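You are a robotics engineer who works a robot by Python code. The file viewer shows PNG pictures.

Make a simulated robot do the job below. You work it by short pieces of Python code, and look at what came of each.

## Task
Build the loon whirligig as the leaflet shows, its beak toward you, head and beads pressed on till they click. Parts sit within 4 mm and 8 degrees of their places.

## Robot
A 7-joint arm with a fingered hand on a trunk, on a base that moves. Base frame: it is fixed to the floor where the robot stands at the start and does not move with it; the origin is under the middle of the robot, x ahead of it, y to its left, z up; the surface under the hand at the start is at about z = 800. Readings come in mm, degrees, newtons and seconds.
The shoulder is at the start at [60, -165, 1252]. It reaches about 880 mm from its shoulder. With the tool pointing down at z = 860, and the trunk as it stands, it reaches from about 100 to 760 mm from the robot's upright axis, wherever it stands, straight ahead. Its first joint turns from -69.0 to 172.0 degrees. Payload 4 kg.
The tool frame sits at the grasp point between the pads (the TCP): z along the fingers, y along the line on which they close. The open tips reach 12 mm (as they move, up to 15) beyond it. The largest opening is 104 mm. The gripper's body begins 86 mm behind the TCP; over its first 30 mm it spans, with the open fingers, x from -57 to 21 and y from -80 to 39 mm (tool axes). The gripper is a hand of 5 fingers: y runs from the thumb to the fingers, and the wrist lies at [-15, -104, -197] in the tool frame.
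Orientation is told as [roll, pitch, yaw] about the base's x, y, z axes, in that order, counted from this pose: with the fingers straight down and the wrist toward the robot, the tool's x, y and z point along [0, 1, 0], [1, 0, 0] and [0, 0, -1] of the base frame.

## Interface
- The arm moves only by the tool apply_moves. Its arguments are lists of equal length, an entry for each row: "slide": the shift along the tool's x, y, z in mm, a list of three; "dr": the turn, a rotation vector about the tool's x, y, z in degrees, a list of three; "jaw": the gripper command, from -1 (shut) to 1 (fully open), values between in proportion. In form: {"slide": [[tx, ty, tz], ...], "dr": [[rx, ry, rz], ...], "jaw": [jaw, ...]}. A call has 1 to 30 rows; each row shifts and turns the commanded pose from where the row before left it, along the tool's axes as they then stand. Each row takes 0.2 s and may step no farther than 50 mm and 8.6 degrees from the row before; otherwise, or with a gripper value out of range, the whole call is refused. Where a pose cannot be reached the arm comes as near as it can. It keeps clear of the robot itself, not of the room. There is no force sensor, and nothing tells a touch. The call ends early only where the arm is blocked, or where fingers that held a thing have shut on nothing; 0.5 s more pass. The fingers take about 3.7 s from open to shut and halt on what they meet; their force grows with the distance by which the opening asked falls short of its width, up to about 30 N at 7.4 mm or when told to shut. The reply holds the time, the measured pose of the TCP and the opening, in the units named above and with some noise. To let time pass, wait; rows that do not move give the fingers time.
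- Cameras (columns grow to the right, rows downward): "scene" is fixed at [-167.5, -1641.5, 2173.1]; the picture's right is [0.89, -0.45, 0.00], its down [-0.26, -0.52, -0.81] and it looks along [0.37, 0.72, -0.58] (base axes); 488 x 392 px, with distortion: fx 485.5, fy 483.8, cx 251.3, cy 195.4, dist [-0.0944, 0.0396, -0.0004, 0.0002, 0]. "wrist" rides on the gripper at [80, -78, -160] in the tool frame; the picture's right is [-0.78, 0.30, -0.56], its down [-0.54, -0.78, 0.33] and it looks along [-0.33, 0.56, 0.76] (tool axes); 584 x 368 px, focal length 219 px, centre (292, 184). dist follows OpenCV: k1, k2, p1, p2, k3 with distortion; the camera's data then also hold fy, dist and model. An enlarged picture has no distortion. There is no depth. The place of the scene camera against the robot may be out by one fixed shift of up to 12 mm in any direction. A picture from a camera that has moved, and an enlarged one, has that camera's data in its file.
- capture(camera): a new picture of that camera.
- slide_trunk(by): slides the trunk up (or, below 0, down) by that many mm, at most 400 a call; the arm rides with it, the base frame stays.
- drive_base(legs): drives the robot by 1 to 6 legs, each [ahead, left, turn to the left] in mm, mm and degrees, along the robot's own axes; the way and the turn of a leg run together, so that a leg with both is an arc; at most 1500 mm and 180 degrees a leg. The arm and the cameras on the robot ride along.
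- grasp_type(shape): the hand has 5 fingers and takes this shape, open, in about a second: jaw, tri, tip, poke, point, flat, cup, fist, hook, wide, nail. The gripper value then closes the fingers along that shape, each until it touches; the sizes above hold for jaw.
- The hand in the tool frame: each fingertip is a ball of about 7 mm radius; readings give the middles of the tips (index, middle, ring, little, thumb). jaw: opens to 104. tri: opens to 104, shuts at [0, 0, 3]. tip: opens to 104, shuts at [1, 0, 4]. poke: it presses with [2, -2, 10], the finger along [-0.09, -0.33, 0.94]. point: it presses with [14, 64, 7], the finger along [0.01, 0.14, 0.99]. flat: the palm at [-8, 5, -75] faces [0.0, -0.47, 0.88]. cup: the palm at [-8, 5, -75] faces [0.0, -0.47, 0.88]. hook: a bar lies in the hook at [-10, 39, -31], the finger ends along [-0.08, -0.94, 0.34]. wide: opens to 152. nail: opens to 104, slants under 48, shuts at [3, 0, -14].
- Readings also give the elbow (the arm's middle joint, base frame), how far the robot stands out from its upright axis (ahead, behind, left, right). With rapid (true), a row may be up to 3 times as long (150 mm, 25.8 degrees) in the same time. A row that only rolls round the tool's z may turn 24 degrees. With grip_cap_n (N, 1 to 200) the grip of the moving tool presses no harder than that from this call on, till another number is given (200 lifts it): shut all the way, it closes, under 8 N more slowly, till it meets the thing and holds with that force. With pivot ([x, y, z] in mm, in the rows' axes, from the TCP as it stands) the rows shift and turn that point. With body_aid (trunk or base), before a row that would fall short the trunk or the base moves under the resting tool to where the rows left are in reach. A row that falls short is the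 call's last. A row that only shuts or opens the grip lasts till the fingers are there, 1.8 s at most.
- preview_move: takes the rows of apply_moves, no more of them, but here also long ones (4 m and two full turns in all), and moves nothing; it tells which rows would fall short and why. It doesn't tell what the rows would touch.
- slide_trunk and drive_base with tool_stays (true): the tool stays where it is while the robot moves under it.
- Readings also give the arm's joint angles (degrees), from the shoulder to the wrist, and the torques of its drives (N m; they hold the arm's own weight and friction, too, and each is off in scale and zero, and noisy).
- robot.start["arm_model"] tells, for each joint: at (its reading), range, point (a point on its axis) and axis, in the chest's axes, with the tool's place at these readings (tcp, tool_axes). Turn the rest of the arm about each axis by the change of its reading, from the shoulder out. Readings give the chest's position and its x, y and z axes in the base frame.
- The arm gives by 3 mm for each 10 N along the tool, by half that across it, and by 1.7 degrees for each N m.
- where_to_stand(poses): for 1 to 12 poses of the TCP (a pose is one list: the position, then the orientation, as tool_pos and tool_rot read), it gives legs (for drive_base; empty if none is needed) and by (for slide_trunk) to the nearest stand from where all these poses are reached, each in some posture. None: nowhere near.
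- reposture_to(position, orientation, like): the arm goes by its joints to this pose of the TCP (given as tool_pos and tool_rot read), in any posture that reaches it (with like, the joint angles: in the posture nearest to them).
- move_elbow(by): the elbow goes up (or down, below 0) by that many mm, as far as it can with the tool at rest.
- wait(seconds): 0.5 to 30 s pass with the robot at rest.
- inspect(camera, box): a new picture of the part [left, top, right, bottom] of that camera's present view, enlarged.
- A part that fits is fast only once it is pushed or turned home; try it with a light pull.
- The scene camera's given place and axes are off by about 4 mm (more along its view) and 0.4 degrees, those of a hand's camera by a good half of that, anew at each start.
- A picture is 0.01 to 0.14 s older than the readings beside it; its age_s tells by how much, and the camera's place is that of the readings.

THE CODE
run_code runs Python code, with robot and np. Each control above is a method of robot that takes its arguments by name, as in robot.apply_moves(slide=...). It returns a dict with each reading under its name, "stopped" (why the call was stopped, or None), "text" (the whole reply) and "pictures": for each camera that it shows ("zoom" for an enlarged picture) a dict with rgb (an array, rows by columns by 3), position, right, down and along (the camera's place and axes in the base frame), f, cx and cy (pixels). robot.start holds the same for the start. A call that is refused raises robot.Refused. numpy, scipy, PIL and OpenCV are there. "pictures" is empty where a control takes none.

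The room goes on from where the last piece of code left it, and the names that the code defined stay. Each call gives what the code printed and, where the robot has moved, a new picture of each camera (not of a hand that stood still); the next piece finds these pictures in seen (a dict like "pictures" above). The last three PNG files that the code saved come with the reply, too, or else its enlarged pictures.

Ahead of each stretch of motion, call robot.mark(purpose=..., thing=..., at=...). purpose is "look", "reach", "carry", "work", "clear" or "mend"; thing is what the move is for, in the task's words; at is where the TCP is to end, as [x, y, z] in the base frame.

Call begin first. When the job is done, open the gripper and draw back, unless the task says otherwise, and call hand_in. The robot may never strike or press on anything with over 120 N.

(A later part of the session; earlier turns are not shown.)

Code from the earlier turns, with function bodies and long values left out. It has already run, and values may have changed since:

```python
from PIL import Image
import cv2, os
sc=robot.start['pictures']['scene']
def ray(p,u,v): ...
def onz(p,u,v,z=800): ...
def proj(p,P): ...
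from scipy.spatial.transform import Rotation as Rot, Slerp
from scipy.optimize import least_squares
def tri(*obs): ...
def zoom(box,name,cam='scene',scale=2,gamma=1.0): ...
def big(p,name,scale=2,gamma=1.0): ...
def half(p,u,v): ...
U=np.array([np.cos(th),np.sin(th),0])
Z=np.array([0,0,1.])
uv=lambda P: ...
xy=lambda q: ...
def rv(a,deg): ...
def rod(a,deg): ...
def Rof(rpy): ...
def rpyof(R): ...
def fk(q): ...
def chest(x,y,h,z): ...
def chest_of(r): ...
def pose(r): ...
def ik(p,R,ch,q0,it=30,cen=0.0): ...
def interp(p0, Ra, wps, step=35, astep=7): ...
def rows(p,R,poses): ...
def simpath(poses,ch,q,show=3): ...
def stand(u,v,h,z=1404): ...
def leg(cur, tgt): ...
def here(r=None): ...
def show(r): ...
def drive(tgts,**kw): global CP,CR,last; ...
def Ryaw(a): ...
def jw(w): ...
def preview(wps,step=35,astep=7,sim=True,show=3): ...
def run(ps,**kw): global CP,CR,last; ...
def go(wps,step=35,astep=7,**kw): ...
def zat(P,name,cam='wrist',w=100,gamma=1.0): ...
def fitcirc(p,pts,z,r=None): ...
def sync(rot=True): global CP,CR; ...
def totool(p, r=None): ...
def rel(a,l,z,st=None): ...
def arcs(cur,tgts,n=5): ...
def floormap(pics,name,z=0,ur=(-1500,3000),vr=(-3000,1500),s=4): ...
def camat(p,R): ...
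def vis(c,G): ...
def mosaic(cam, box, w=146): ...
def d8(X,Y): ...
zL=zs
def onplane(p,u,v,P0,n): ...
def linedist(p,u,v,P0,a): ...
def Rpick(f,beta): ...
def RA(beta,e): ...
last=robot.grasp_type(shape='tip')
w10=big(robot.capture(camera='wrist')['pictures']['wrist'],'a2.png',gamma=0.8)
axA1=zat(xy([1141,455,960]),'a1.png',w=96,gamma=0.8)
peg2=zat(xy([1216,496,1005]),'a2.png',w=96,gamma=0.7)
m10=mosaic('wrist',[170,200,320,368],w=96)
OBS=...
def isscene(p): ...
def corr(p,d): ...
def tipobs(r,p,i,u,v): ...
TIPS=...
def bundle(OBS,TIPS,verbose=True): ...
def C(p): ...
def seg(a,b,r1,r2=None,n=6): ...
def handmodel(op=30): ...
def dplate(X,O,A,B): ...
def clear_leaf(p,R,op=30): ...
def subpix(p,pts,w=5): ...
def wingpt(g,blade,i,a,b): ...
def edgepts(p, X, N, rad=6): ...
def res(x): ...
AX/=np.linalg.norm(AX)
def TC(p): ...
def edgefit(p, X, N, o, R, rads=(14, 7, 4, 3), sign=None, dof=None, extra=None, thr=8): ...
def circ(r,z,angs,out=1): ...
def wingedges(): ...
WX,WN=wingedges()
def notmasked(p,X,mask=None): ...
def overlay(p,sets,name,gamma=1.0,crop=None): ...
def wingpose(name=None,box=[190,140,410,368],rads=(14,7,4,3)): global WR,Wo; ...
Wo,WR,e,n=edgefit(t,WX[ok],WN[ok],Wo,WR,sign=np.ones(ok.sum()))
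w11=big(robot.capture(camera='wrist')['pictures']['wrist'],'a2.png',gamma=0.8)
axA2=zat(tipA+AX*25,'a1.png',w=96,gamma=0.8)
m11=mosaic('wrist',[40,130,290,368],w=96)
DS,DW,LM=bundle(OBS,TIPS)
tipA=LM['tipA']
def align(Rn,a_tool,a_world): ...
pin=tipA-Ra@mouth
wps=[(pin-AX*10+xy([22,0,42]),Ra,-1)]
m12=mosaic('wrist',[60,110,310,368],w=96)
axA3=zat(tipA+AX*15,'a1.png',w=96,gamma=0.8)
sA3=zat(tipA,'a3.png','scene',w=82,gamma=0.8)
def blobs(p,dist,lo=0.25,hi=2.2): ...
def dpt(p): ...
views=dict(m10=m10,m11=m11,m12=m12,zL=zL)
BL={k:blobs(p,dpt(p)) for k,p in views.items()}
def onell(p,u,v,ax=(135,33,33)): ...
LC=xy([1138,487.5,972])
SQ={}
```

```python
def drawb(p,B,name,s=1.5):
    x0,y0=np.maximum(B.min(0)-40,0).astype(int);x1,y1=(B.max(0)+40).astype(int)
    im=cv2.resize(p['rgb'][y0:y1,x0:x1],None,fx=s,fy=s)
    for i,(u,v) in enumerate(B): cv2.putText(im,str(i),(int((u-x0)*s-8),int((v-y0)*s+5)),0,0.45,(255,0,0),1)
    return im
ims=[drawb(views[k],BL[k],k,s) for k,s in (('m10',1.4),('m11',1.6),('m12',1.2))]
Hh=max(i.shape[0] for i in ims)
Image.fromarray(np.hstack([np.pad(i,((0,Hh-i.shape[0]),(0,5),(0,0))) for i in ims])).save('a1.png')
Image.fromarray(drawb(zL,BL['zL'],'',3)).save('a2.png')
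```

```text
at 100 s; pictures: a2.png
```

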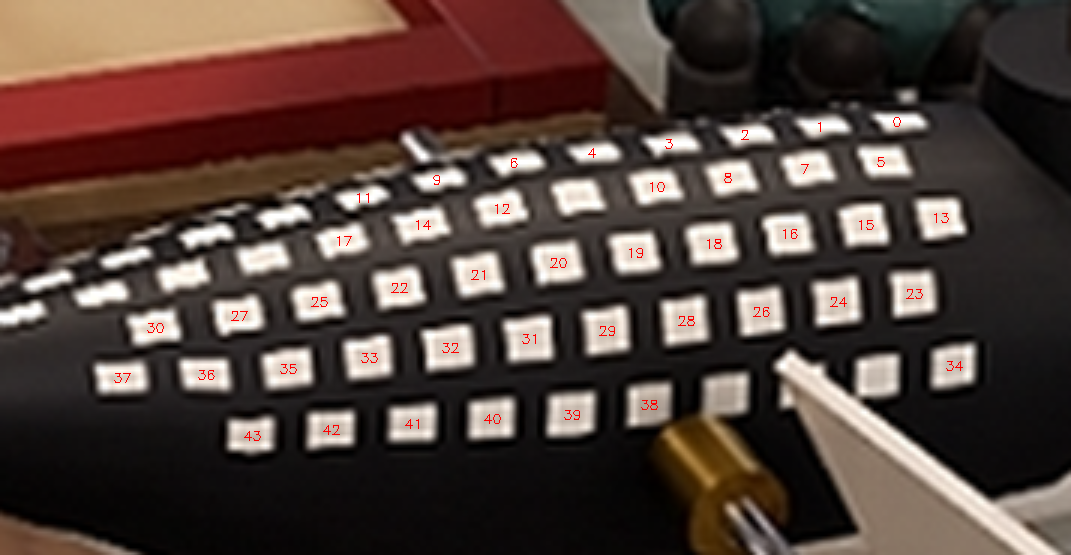

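View /workdir/runs/start0/a1.png

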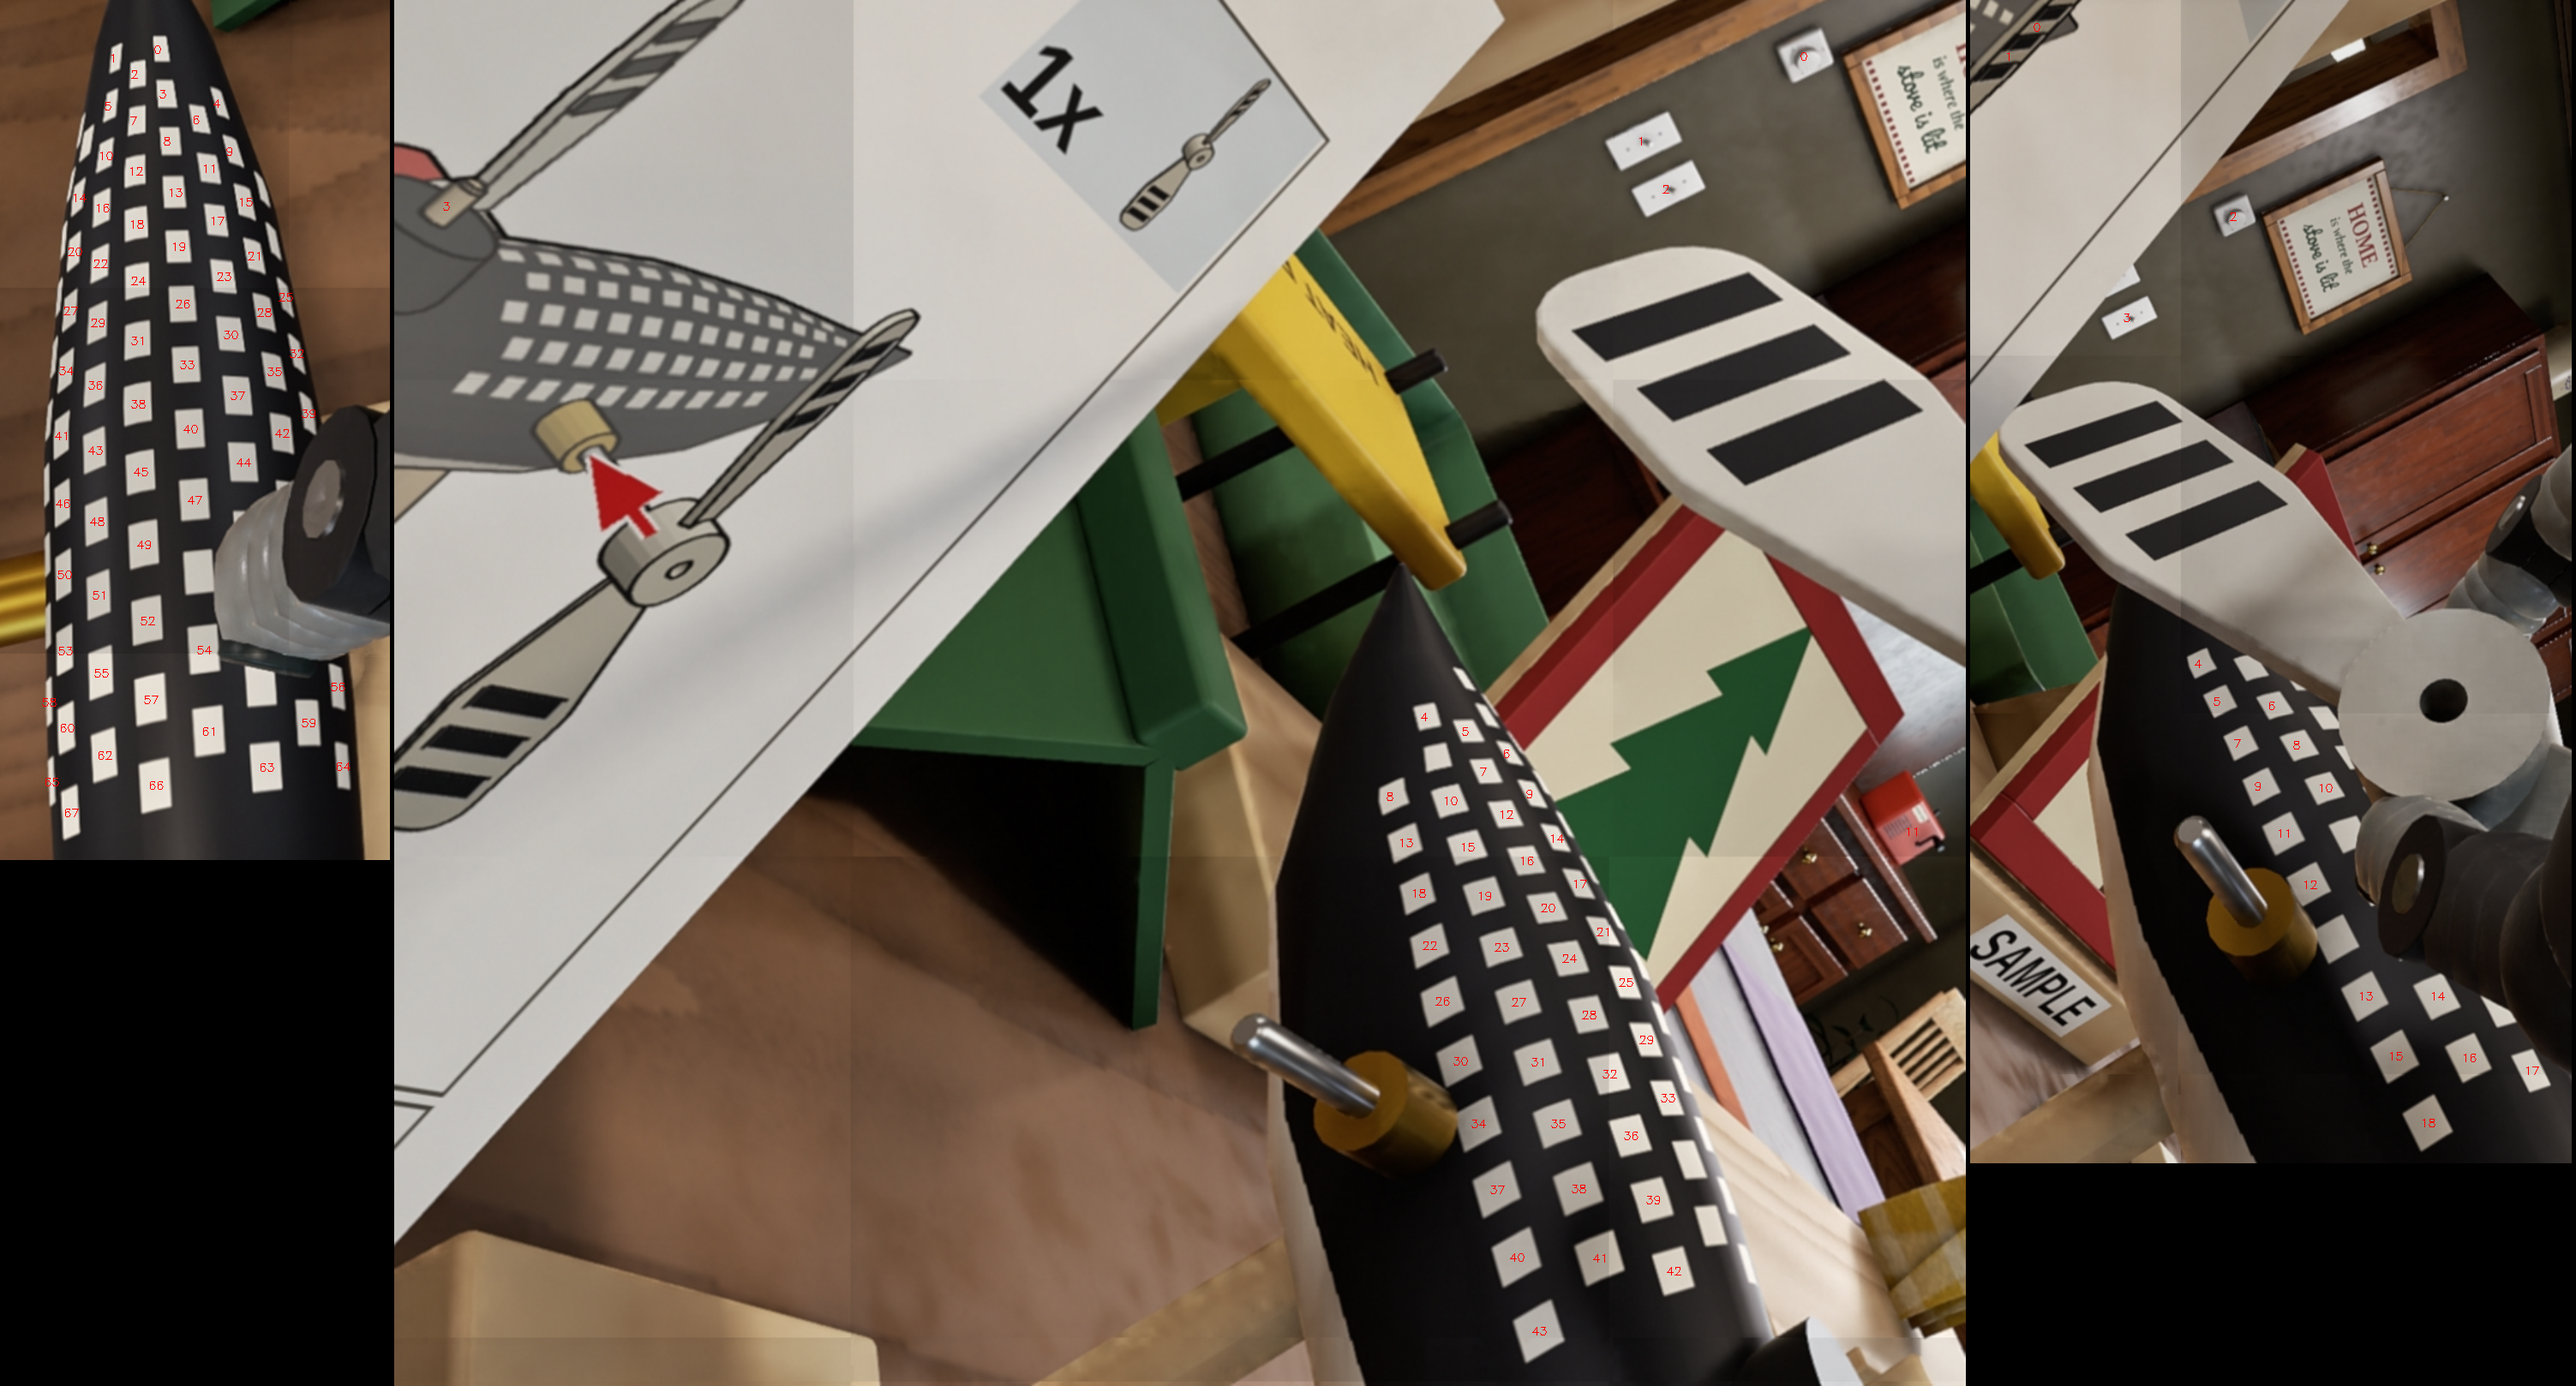

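```python
N_=None
rowsQ=[dict(m11=[43,40,37,34,30,26,22,18,13,8],m12=[18,15,13,N_,N_,11,9,7,5,4],zL=[34,N_,N_,N_,38,39,40,41,42,43]),
dict(m11=[41,38,35,31,27,23,19,15,10,N_,4],m12=[16,14,N_,N_,N_,10,8,6],zL=[23,24,26,28,29,31,32,33,35,36,37],m10=[65,58]),
dict(m11=[42,39,36,32,28,24,20,16,12,7,5],m12=[17],zL=[13,15,16,18,19,20,21,22,25,27,30],m10=[67,60,53,50,46,41,34,27,20,14]),
dict(m11=[N_,N_,33,29,25,21,17,14,9,6],zL=[5,7,8,10,N_,12,14,17],m10=[62,55,51,48,43,36,29,22,16,10])]
SQ={}
for ri,rw in enumerate(rowsQ):
    for c in range(11):
        ob=[(views[k],*BL[k][v[c]]) for k,v in rw.items() if c<len(v) and v[c] is not None]
        if len(ob)>=2: SQ['s%d_%d'%(ri,c)]=ob
def light(p): return {k:v for k,v in p.items() if k!='rgb'}
def bundle(OBS,TIPS,verbose=True):
    names=list(OBS);X0=np.array([tri(*[(C(p),u,v) for p,u,v in OBS[n]])[0] for n in names]);keys=[]
    rec=[]
    for i,n in enumerate(names):
        for p,u,v in OBS[n]:
            k=-1
            if not isscene(p):
                k=next((j for j,q in enumerate(keys) if np.linalg.norm(q['position']-p['position'])<0.5),None)
                if k is None: keys.append(light(p));k=len(keys)-1
            o,d=ray(p,u,v);xn=np.array([d@p['right'],d@p['down']])/(d@p['along'])
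            rec.append((i,k,*xn,(0.45 if n[0]=='s' and n[1].isdigit() else 1.3)/p['f']))
    rec=np.array(rec);I=rec[:,0].astype(int);K=rec[:,1].astype(int);nl=len(names)
    def res(x):
        ds,dw,tz=x[:6],x[6:12],x[12];X=x[13:13+3*nl].reshape(-1,3);dv=x[13+3*nl:].reshape(-1,6)
        out=[ds/[8,8,8,.4,.4,.4],dw/[2,2,2,.25,.25,.25],[tz/2],(dv/[.7,.7,.7,.12,.12,.12]).ravel()]
        cams=[corr(corr(p,dw),d) for p,d in zip(keys,dv)]+[corr(light(sc),ds)]
        Pc=np.array([c['position'] for c in cams]);A=np.array([[c['right'],c['down'],c['along']] for c in cams])
        Y=np.einsum('nij,nj->ni',A[K],X[I]-Pc[K]);out.append(((Y[:,:2]/Y[:,2:]-rec[:,2:4])/rec[:,4:]).ravel())
        for p,u,v,P,R,F in TIPS:
            q=corr(p,ds if isscene(p) else dw);Y=P+R@(F+[0,0,tz]);out.append((proj(q,Y)[0]-[u,v])*((Y-q['position'])@q['along'])/q['f']/1.2)
        return np.concatenate(out)
    x0=np.r_[DS,DW,0,X0.ravel(),np.zeros(6*len(keys))]
    s=least_squares(res,x0);sd=np.sqrt(np.diag(np.linalg.inv(s.jac.T@s.jac)))
    print('chi2',2*s.cost,len(s.fun)-len(x0));print('scene',s.x[:6],sd[:6]);print('wrist',s.x[6:12],sd[6:12]);print('tz',s.x[12],sd[12])
    e=s.fun[13+6*len(keys):][:2*len(rec)].reshape(-1,2)
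    for j in np.where(np.abs(e).max(1)>2.5)[0]: print('outlier',names[I[j]],K[j],e[j])
    if verbose:
        for n,Y in zip(names,s.x[13:13+3*nl].reshape(-1,3)):print(n,uv(Y),end='; ')
        print()
        for k,d in zip(keys,s.x[13+3*nl:].reshape(-1,6)):print(uv(k['position']).round(),d)
    return s.x[:6],s.x[6:12],dict(zip(names,s.x[13:13+3*nl].reshape(-1,3)))
DS,DW,LM=bundle({**OBS,**SQ},TIPS)
```

```text
chi2 64.7527445365577 159
scene [ 8.52 -7.31 -2.26 -0.25 -0.17  0.01] [3.32 3.79 2.42 0.09 0.08 0.06]
wrist [ 1.57 -1.64 -1.26 -0.16  0.11  0.2 ] [0.62 0.56 0.64 0.08 0.08 0.09]
tz -0.4732078596053962 0.8799858317840963
beak [222.38 665.74 856.69]; eye [279.15 676.68 863.16]; hub1 [262.31 561.88 821.7 ]; peg [1213.27  489.43 1018.06]; tipB [1137.05  568.85  960.57]; tipA [1139.32  405.82  960.12]; ltop [1079.93  305.82 1064.46]; lback [1039.52  297.36  802.77]; tail [995.85 486.46 982.87]; hub2 [ 887.96 -638.46  825.04]; slvA [1139.23  441.42  960.18]; s0_0 [1181.17  462.09  969.42]; s0_1 [1168.49  461.37  969.77]; s0_2 [1156.22  461.15  970.07]; s0_4 [1131.16  460.96  970.61]; s0_5 [1118.69  460.96  970.81]; s0_6 [1106.24  461.89  971.29]; s0_7 [1093.94  462.92  971.76]; s0_8 [1081.21  464.07  972.02]; s0_9 [1068.97  465.24  972.19]; s1_0 [1174.72  465.38  980.93]; s1_1 [1162.21  464.96  981.36]; s1_2 [1149.78  464.72  981.63]; s1_3 [1137.47  464.56  981.9 ]; s1_4 [1124.8   464.43  982.15]; s1_5 [1112.51  464.86  982.24]; s1_6 [1100.02  465.82  982.11]; s1_7 [1087.54  466.73  981.8 ]; s1_8 [1075.03  467.6   981.33]; s1_10 [1050.06  471.57  981.45]; s2_0 [1181.06  471.73  989.59]; s2_1 [1168.42  471.25  990.43]; s2_2 [1156.11  471.04  990.72]; s2_3 [1143.58  470.91  990.99]; s2_4 [1131.08  470.73  991.2 ]; s2_5 [1118.66  470.61  991.37]; s2_6 [1106.14  471.25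  990.77]; s2_7 [1093.81  471.84  989.99]; s2_8 [1081.17  472.46  989.19]; s2_9 [1068.89  473.11  988.36]; s2_10 [1056.18  474.92  987.31]; s3_0 [1174.62  479.71  995.95]; s3_1 [1162.15  479.49  996.63]; s3_2 [1149.63  479.36  997.01]; s3_3 [1137.29  479.19  997.24]; s3_4 [1124.64  479.02  997.49]; s3_5 [1112.36  479.09  997.07]; s3_6 [1099.86  479.37  995.93]; s3_7 [1087.36  479.68  994.89]; s3_8 [1074.85  479.86  993.71]; s3_9 [1062.44  480.34  992.22]; 
[  86.  784. 1299.] [ 0.19 -0.44  0.13  0.11  0.05  0.  ]
[ 244.  589. 1083.] [-0.52  0.11 -0.07 -0.02 -0.06  0.01]
[ 196.  606. 1285.] [ 0.07  0.    0.04  0.    0.02 -0.01]
[1339.  651. 1281.] [ 0.27 -0.79  0.22  0.13  0.    0.  ]
[1348.  737. 1011.] [ 0.25  0.4  -0.25 -0.02  0.1   0.02]
[1221.  576. 1306.] [-0.13 -0.19  0.02 -0.07 -0.01 -0.09]
[1347.  734.  999.] [-0.09  0.4   0.08 -0.04 -0.02  0.04]
[1308.  149. 1067.] [-0.44  0.88 -0.19 -0.13 -0.14  0.03]
[1255.  209.  978.] [-0.21 -0.17 -0.19 -0.05 -0.01  0.05]
[1021. -735. 1302.] [ 0.08 -0.09  0.04  0.03  0.02 -0.01]
[ 941. -710. 1030.] [ 0.15  0.55 -0.15 -0.07  0.02 -0.  ]
[ 949. -709.  991.] [-0.2  -0.83  0.14  0.08 -0.02  0.01]
at 100 s; pictures: none, as the robot has not moved
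```

```python
SQX=np.array([LM[k] for k in SQ]);tipA=LM['tipA'];tipB=LM['tipB'];AX=(tipB-tipA)*[1,1,0];AX/=np.linalg.norm(AX)
def match(p,X,B,tol):
    q=proj(p,X);D=np.linalg.norm(q[:,None]-B[None],axis=2)*dpt(p)/p['f'];j=D.argmin(1);ok=D.min(1)<tol;return X[ok],B[j[ok]]
def refine(p,X=None,extra=(),sig=(1,1,1,.15,.15,.15)):
    X=SQX if X is None else X
    nrm=(X-LC);nrm-=np.outer(nrm@U,U);nrm/=np.linalg.norm(nrm,axis=1)[:,None];vd=p['position']-X;vd/=np.linalg.norm(vd,axis=1)[:,None];X=X[(nrm*vd).sum(1)>0.3]
    B=blobs(p,dpt(p));c0=C(p);c=c0
    for tol in (3.5,0.8):
        Xm,Bm=match(c,X,B,tol) if len(B) else (np.zeros((0,3)),np.zeros((0,2)))
        f=lambda d:np.r_[((proj(corr(c0,d),Xm)-Bm)/0.6).ravel() if len(Xm) else [],*[(proj(corr(c0,d),Y)[0]-uvp)/1.0 for Y,uvp in extra],d/np.array(sig)]
        s=least_squares(f,np.zeros(6),loss='soft_l1');c=corr(c0,s.x)
    print(' refine n',len(Xm),'d',s.x,'rms px',0.6*s.fun[:-6].std());return c
def toolpose(c):
    t=TC(c);Ac=np.array([c['right'],c['down'],c['along']]).T;At=np.array([t['right'],t['down'],t['along']]).T
    R=Rot.from_matrix(Ac@At.T).as_matrix();return c['position']-R@t['position'],R
AU=np.cross(AX,Z);TA=np.stack([AU,AX,Z],1)
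def report(c,tip,o,a,L,sgn=1):
    P,R=toolpose(c);mo=P+R@(o-L*a);ax=-(R@a)@TA*sgn
    print(' mouth-tip (u,axial,z)',(mo-tip)@TA,'outer',(P+R@o-tip)@TA,'tilt deg',np.degrees(ax[[0,2]]));return P,R
m=wingpose()
P,R=report(refine(m12),tipA,Wo,WR[:,2],22)
cs=refine(sA3,sig=(3,3,3,.1,.1,.1))
print(proj(cs,P+R@Wo))
def crop(p,X,w,s,sets,name,gamma=.8):
    u,v=proj(p,X)[0];x0=int(max(0,u-w));y0=int(max(0,v-w*.75));q=dict(p)
    q['rgb']=cv2.resize(p['rgb'][y0:int(v+w*.75),x0:int(u+w)],None,fx=s,fy=s,interpolation=cv2.INTER_CUBIC);q['f']=p['f']*s;q['cx']=(p['cx']-x0)*s;q['cy']=(p['cy']-y0)*s
    overlay(q,sets,name,gamma);return q
def wingsets(P,R): return [(P+(Wo+WX@WR.T)@R.T,(255,0,0)),(P+(Wo+circ(15,0,range(0,360,15))[0]@WR.T)@R.T,(0,255,0))]
q=crop(cs,P+R@Wo-40*U,160,3.5,wingsets(P,R),'a1.png')
```

```text
wing in tool [ 4.12  0.68 -3.26] axis [ 69.01   0.5  -72.37] change [ 0.46 -0.08 -0.02] [ 0.03 -0.07  0.22] med 0.2235365442511076 123
 refine n 15 d [-0.28  0.07 -0.19 -0.01 -0.    0.03] rms px 0.06895632869139014
 mouth-tip (u,axial,z) [20.88 -9.82 40.96] outer [ 20.75 -31.82  40.97] tilt deg [ 0.33 -0.02]
 refine n 37 d [ 0.3  -0.26  0.56  0.   -0.01  0.02] rms px 0.12482632079102446
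[[562.34 330.48]]
at 100 s; pictures: a1.png
```

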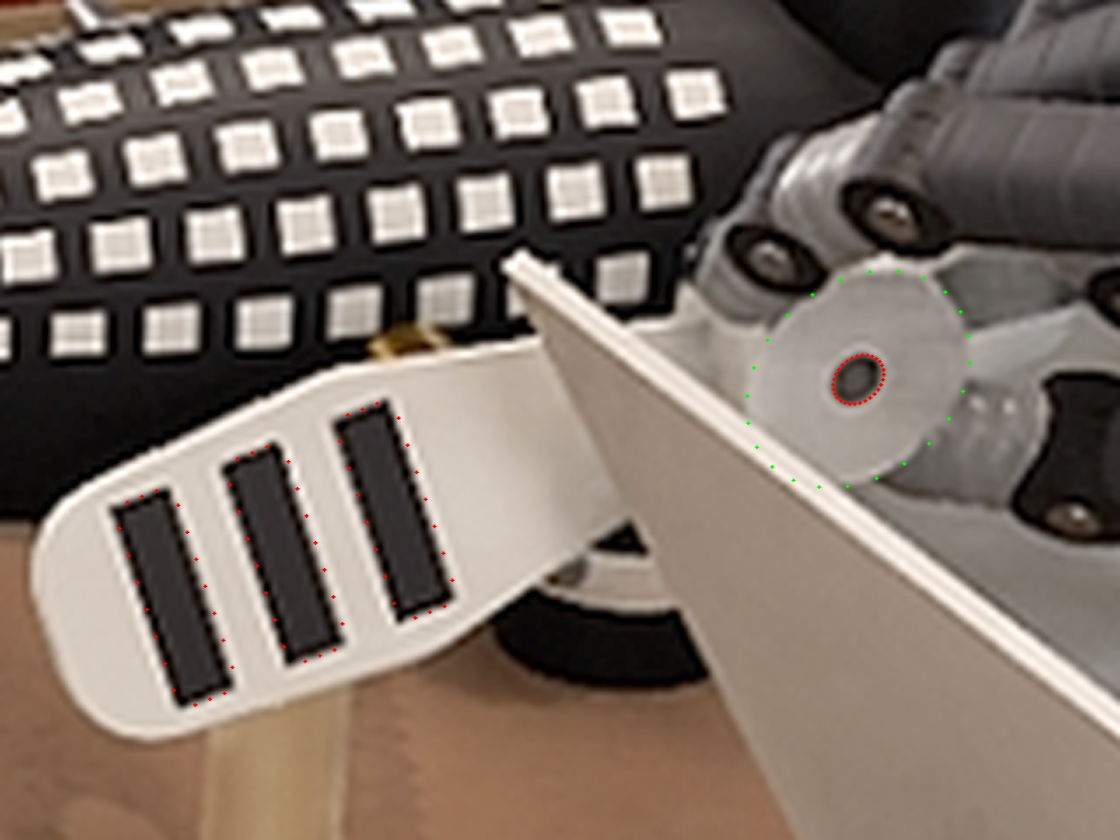

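```python
t1=CP+TA@np.array([-20.7,6.3,-40.9])
r=go([(t1+TA@np.array([2,-1,4]),CR,-1,15),(t1,CR,-1,2.5),(t1,CR,-1)])
def checkwing(tip,sgn=1,X=None,box=[190,140,410,368]):
    global m,cs,PT,RT
    m=wingpose(box=box);c=refine(m,X);PT,RT=report(c,tip,Wo,WR[:,2],22,sgn)
    ax=np.array([tip+sgn*AX*t for t in np.arange(0,36,5)])
    overlay(c,[(ax,(0,255,255)),(SQX if X is None else X,(255,0,255))]+wingsets(PT,RT),'a2.png',.8)
    sz=zat(tip,None,'scene',w=82);cs=refine(sz,sig=(3,3,3,.1,.1,.1))
    crop(cs,tip-20*U,180,3,wingsets(PT,RT)+[(ax,(0,255,255))],'a1.png')
checkwing(tipA)
```

```text
t 101.3 stopped None | tcp uv [1141.38  385.52  960.9 ] rot [-46.8, -48.0, 169.8] grip 25.6 
  q [21.5, 20.2, -60.6, 74.4, -79.2, -57.0, 87.3] tq [12.86, -0.86, 3.85, 6.04, -0.98, -0.58, -0.02] elbow [1608.  334. 1105.] base [1638.51    7.91  150.5 ] chest z 1402.3
  meas-cmd uv [ 0.01  0.64 -0.02] rot(uv) [0.03 0.   0.04]
wing in tool [ 4.27  0.59 -3.1 ] axis [ 69.16   0.56 -72.22] change [ 0.15 -0.09  0.16] [-0.44 -0.12  0.51] med 0.18686153321981133 69
 refine n 2 d [ 0.04  1.28 -0.06 -0.13  0.   -0.01] rms px 0.02139125598621357
 mouth-tip (u,axial,z) [ 0.16 -3.45  0.14] outer [ -0.06 -25.45   0.12] tilt deg [0.57 0.07]
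 refine n 37 d [ 0.34 -0.25  0.72  0.   -0.01  0.01] rms px 0.11998136510168318
at 101 s; pictures: scene, wrist, a2.png, a1.png
```

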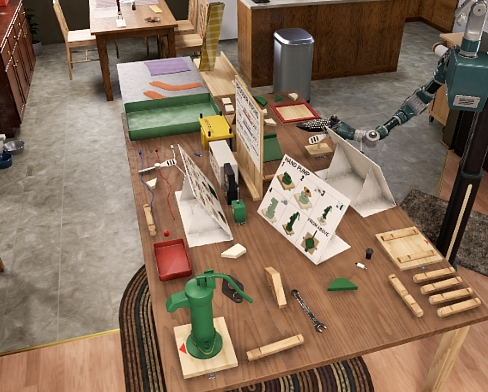

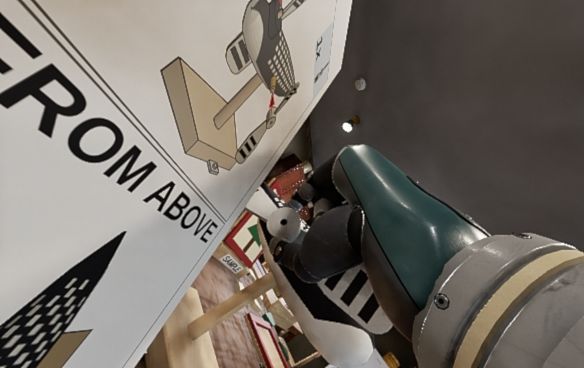

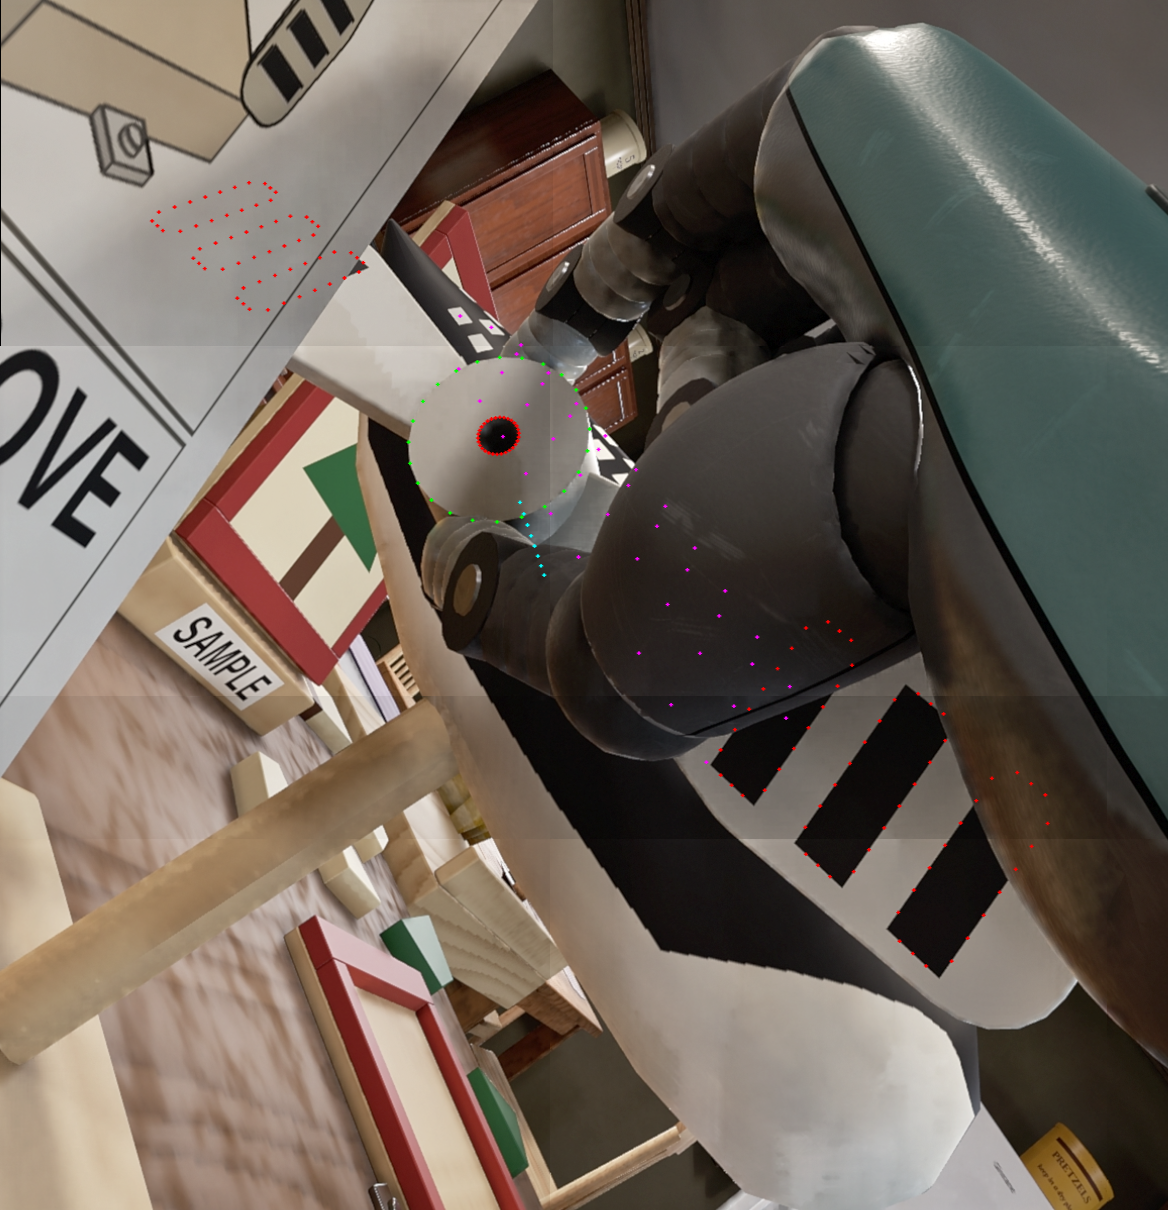

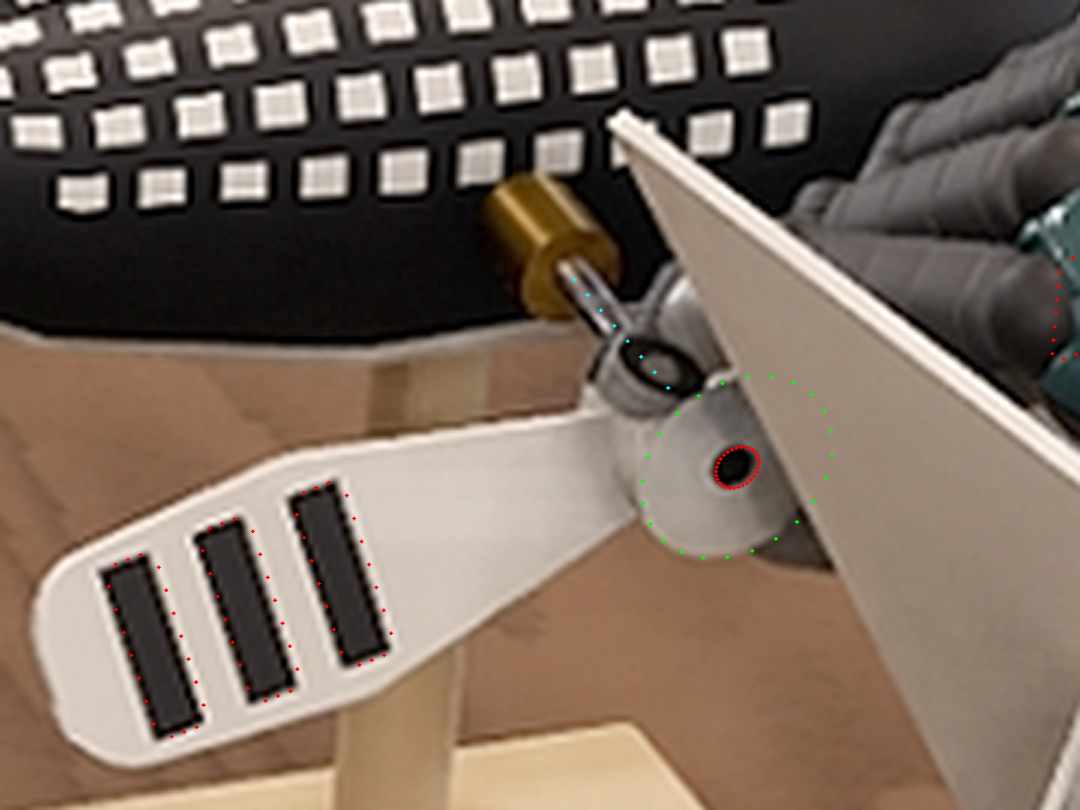

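```python
robot.mark(purpose='work',thing='first wing',at=(CP+AX*38).tolist())
r=go([(CP+AX*11,CR,-1,2.2)])
checkwing(tipA)
```

```text
t 103.2 stopped None | tcp uv [1141.41  395.11  961.4 ] rot [-46.9, -48.0, 169.7] grip 25.6 
  q [21.8, 21.0, -60.2, 74.1, -79.1, -56.2, 88.2] tq [11.77, -0.28, 4.39, 5.94, -0.89, -0.52, -0.08] elbow [1607.  338. 1108.] base [1638.51    7.91  150.5 ] chest z 1402.3
  meas-cmd uv [ 0.18 -0.77  0.48] rot(uv) [ 0.1   0.   -0.14]
wing in tool [ 4.33  0.58 -3.13] axis [ 69.07   0.64 -72.31] change [ 0.06 -0.01 -0.03] [0.02 0.07 0.04] med 0.17409951248060318 82
 refine n 2 d [-0.58  0.55 -0.06 -0.06 -0.07  0.  ] rms px 0.04514823949250003
 mouth-tip (u,axial,z) [ 0.59  7.4  -0.24] outer [  0.41 -14.6   -0.26] tilt deg [0.48 0.06]
 refine n 37 d [ 0.32 -0.25  0.64  0.   -0.01  0.01] rms px 0.12318457417123202
at 103 s; pictures: scene, wrist, a2.png, a1.png
```

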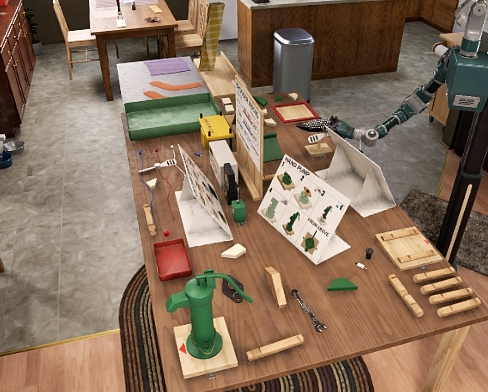

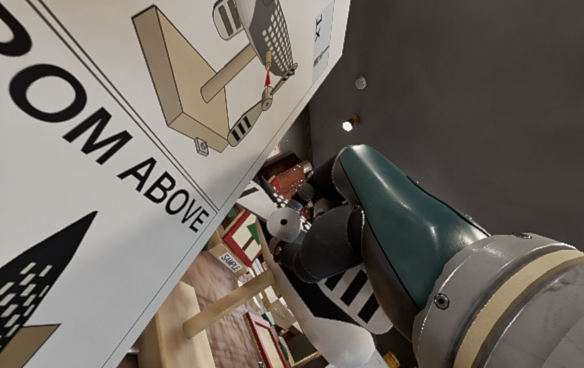

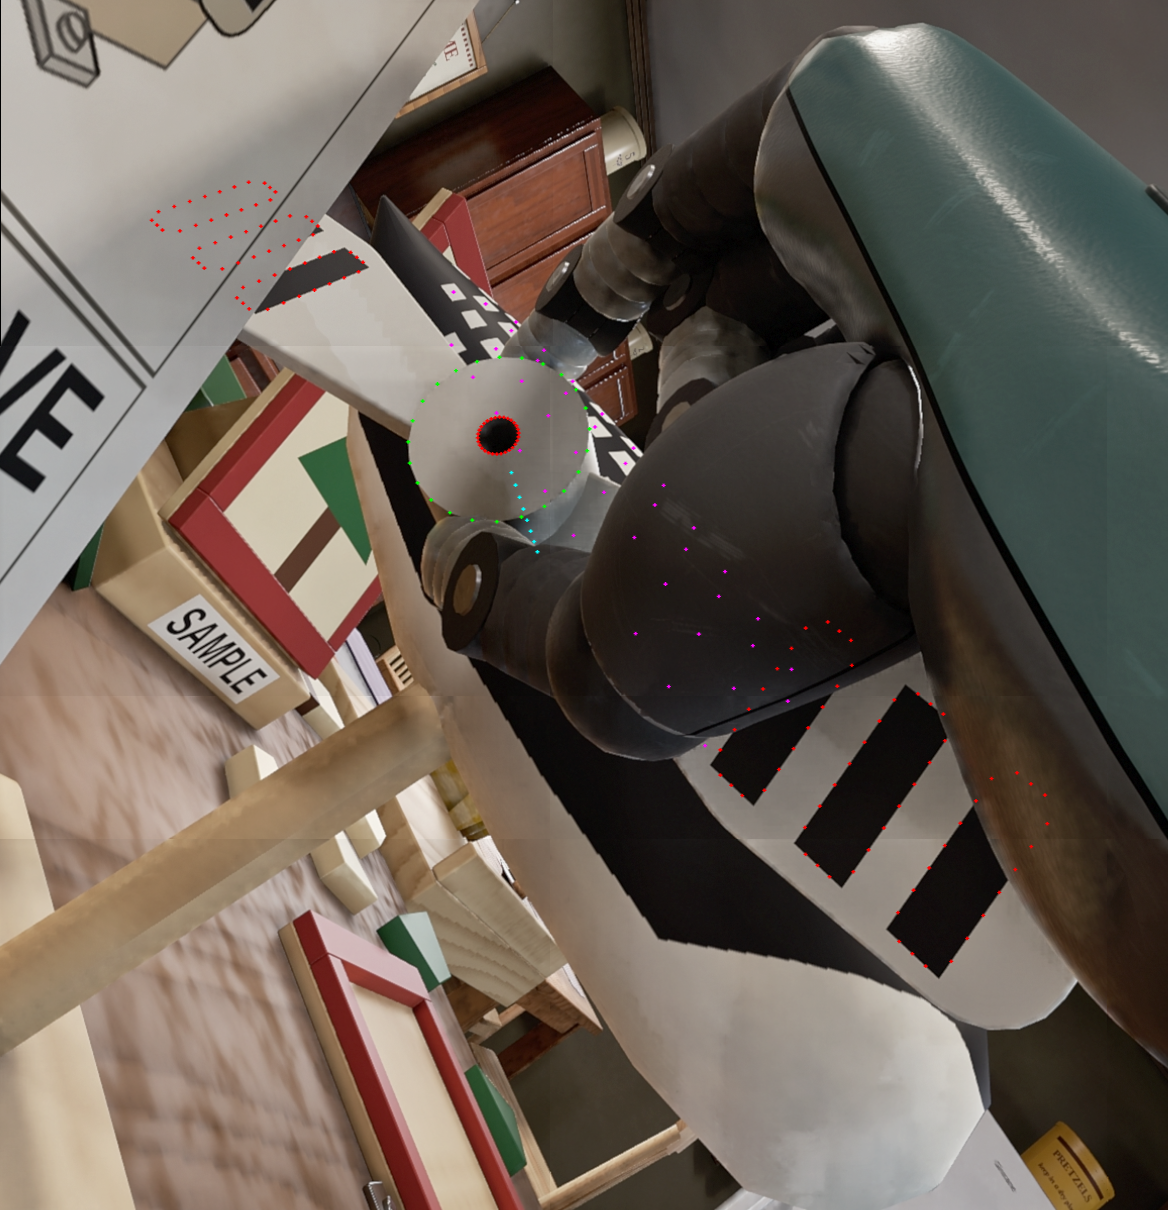

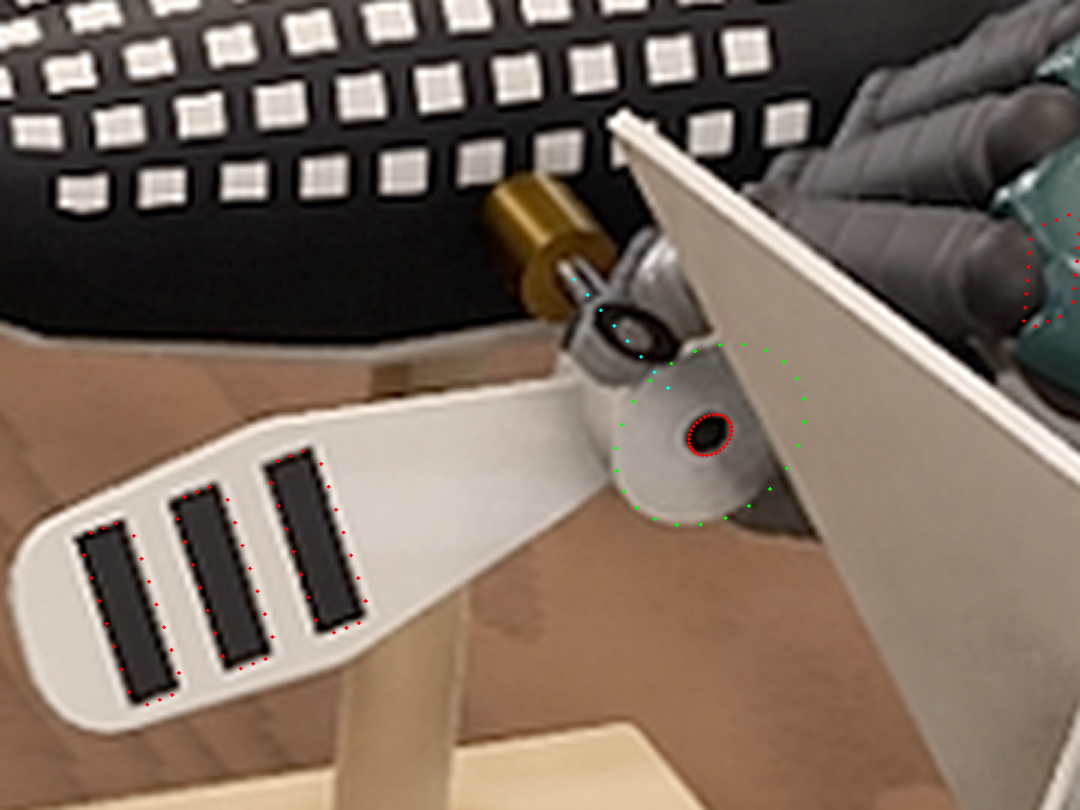

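```python
def clear_loon(p,R,op=30):
    S=handmodel(op);X=uv(p+S[:,:3]@R.T)
    body=np.linalg.norm(X-np.c_[np.clip(X[:,0],1030,1225),0*X[:,0]+487,0*X[:,0]+967],axis=1)-31
    neck=np.linalg.norm(X-np.c_[0*X[:,0]+1213,0*X[:,0]+489,np.clip(X[:,2],970,1010)],axis=1)-18
    d=np.minimum(body,neck)-S[:,3];return round(d.min(),1)
def about(p,R,deg,adv=0,tip=None):
    tip=tipA if tip is None else tip
    Q=rv(AX,-deg);return tip+Q@(p-tip)+AX*adv,Q@R
for d in (0,15,30,45,60,76):
    print(d,[(clear_leaf(*about(PT,RT,d,adv))[0],clear_loon(*about(PT,RT,d,adv))) for adv in (15,27)],clear_leaf(*about(PT,RT,d,27),op=50))
b=(RT@WR[:,0])@TA;print('blade elev',np.degrees(np.arctan2(b[2],b[0])))
wps=[(CP+AX*26,CR,-1)]+[(*about(CP,CR,d,26),-1) for d in np.linspace(0,76,13)[1:]]
preview(wps)
```

```text
0 [(np.float64(35.1), np.float64(35.0)), (np.float64(36.8), np.float64(23.1))] (np.float64(36.8), array([  85.,  -84., -171.,   26.]))
15 [(np.float64(32.4), np.float64(34.7)), (np.float64(41.4), np.float64(22.8))] (np.float64(41.4), array([ 13.,  31., -82.,  11.]))
30 [(np.float64(24.4), np.float64(34.7)), (np.float64(34.8), np.float64(22.7))] (np.float64(34.8), array([  9.,  26., -88.,  14.]))
45 [(np.float64(17.6), np.float64(34.6)), (np.float64(29.0), np.float64(22.7))] (np.float64(29.0), array([  9.,  26., -88.,  14.]))
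60 [(np.float64(12.7), np.float64(34.1)), (np.float64(24.1), np.float64(22.1))] (np.float64(24.1), array([  8.,  12., -94.,  15.]))
76 [(np.float64(7.6), np.float64(34.1)), (np.float64(19.1), np.float64(22.1))] (np.float64(19.1), array([   7.,   -2., -100.,   16.]))
blade elev 14.74792206251847
0 tcp [1141.  422.  961.] q [ 21.  25. -59.  78. -79. -56.  88.] err 0.0 elbow [1608.  365. 1104.] wrist [1322.  292.  981.]
3 tcp [1141.  422.  961.] q [ 22.  26. -56.  87. -51. -52.  54.] err 0.0 elbow [1606.  375. 1110.] wrist [1305.  291. 1039.]
6 tcp [1140.  422.  962.] q [ 29.  25. -57.  90. -25. -61.  26.] err 0.0 elbow [1574.  387. 1125.] wrist [1271.  291. 1088.]
9 tcp [1139.  422.  962.] q [ 37.  21. -59.  85.  -8. -73.   7.] err 0.0 elbow [1527.  387. 1142.] wrist [1222.  290. 1123.]
12 tcp [1139.  422.  962.] q [ 45.  14. -60.  73.   3. -83.  -7.] err 0.0 elbow [1474.  371. 1162.] wrist [1164.  289. 1141.]
13 every row is in reach
fingertips at the last pose, as now bent (base frame): [[1184.0, 196.0, 952.0], [1173.0, 158.0, 1005.0], [1168.0, 166.0, 1019.0], [1163.0, 171.0, 1031.0], [1216.0, 189.0, 969.0]]
at 103 s; pictures: scene, wrist
```

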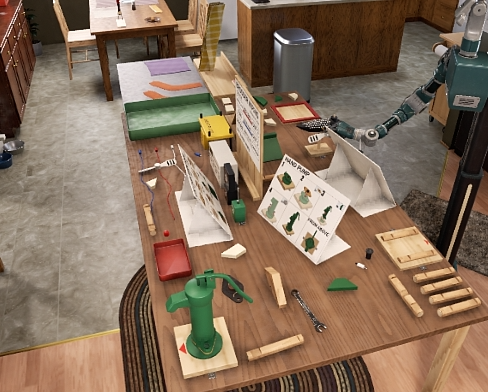

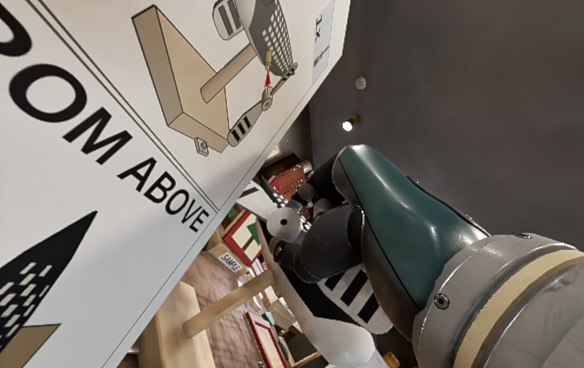

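```python
piv=CP+CR@(Wo-11*WR[:,2])
wps=[(CP+AX*25,CR,-1,5)]+[(*about(CP,CR,d,25+2*d/75,tip=piv),-1) for d in (3,8,14,20,26,32,38,44,50,56,62,68,73,75,75)]
r=go(wps)
print(r['fingertips'])
checkwing(tipA)
b=(RT@WR[:,0])@TA;print('blade elev',np.degrees(np.arctan2(b[2],b[0])),clear_leaf(PT,RT))
```

```text
t 107.4 stopped None | tcp uv [1139.33  421.82  962.5 ] rot [-46.6, 26.9, 169.5] grip 25.2 
  q [45.8, 12.6, -60.6, 67.0, 4.2, -79.1, -6.4] tq [18.15, -1.74, 5.7, 4.74, -0.53, -0.29, -0.09] elbow [1482.  354. 1178.] base [1638.51    7.91  150.5 ] chest z 1403.2
  meas-cmd uv [-0.5  -1.05  0.75] rot(uv) [ 0.08  0.1  -0.13]
[[-0.5, 17.7, 3.2], [-8.7, -2.5, -58.9], [-24.9, -4.7, -64.4], [-37.5, -5.3, -71.7], [0.3, -19.1, 1.4]]
wing in tool [ 4.37  0.83 -3.22] axis [ 68.89   1.32 -72.48] change [ 0.05  0.26 -0.09] [0.34 0.14 0.21] med 0.1910417650414844 108
 refine n 7 d [-1.04  0.92  0.27 -0.06 -0.08  0.11] rms px 0.2330644110401891
 mouth-tip (u,axial,z) [ 0.76 33.07  0.19] outer [ 0.45 11.07  0.1 ] tilt deg [0.8  0.25]
 refine n 14 d [-0.06 -0.09 -0.11  0.   -0.    0.01] rms px 0.16289646013886935
blade elev 89.65683996071697 (np.float64(18.7), array([   7.,   -2., -100.,   16.]))
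at 107 s; pictures: scene, wrist, a2.png, a1.png
```

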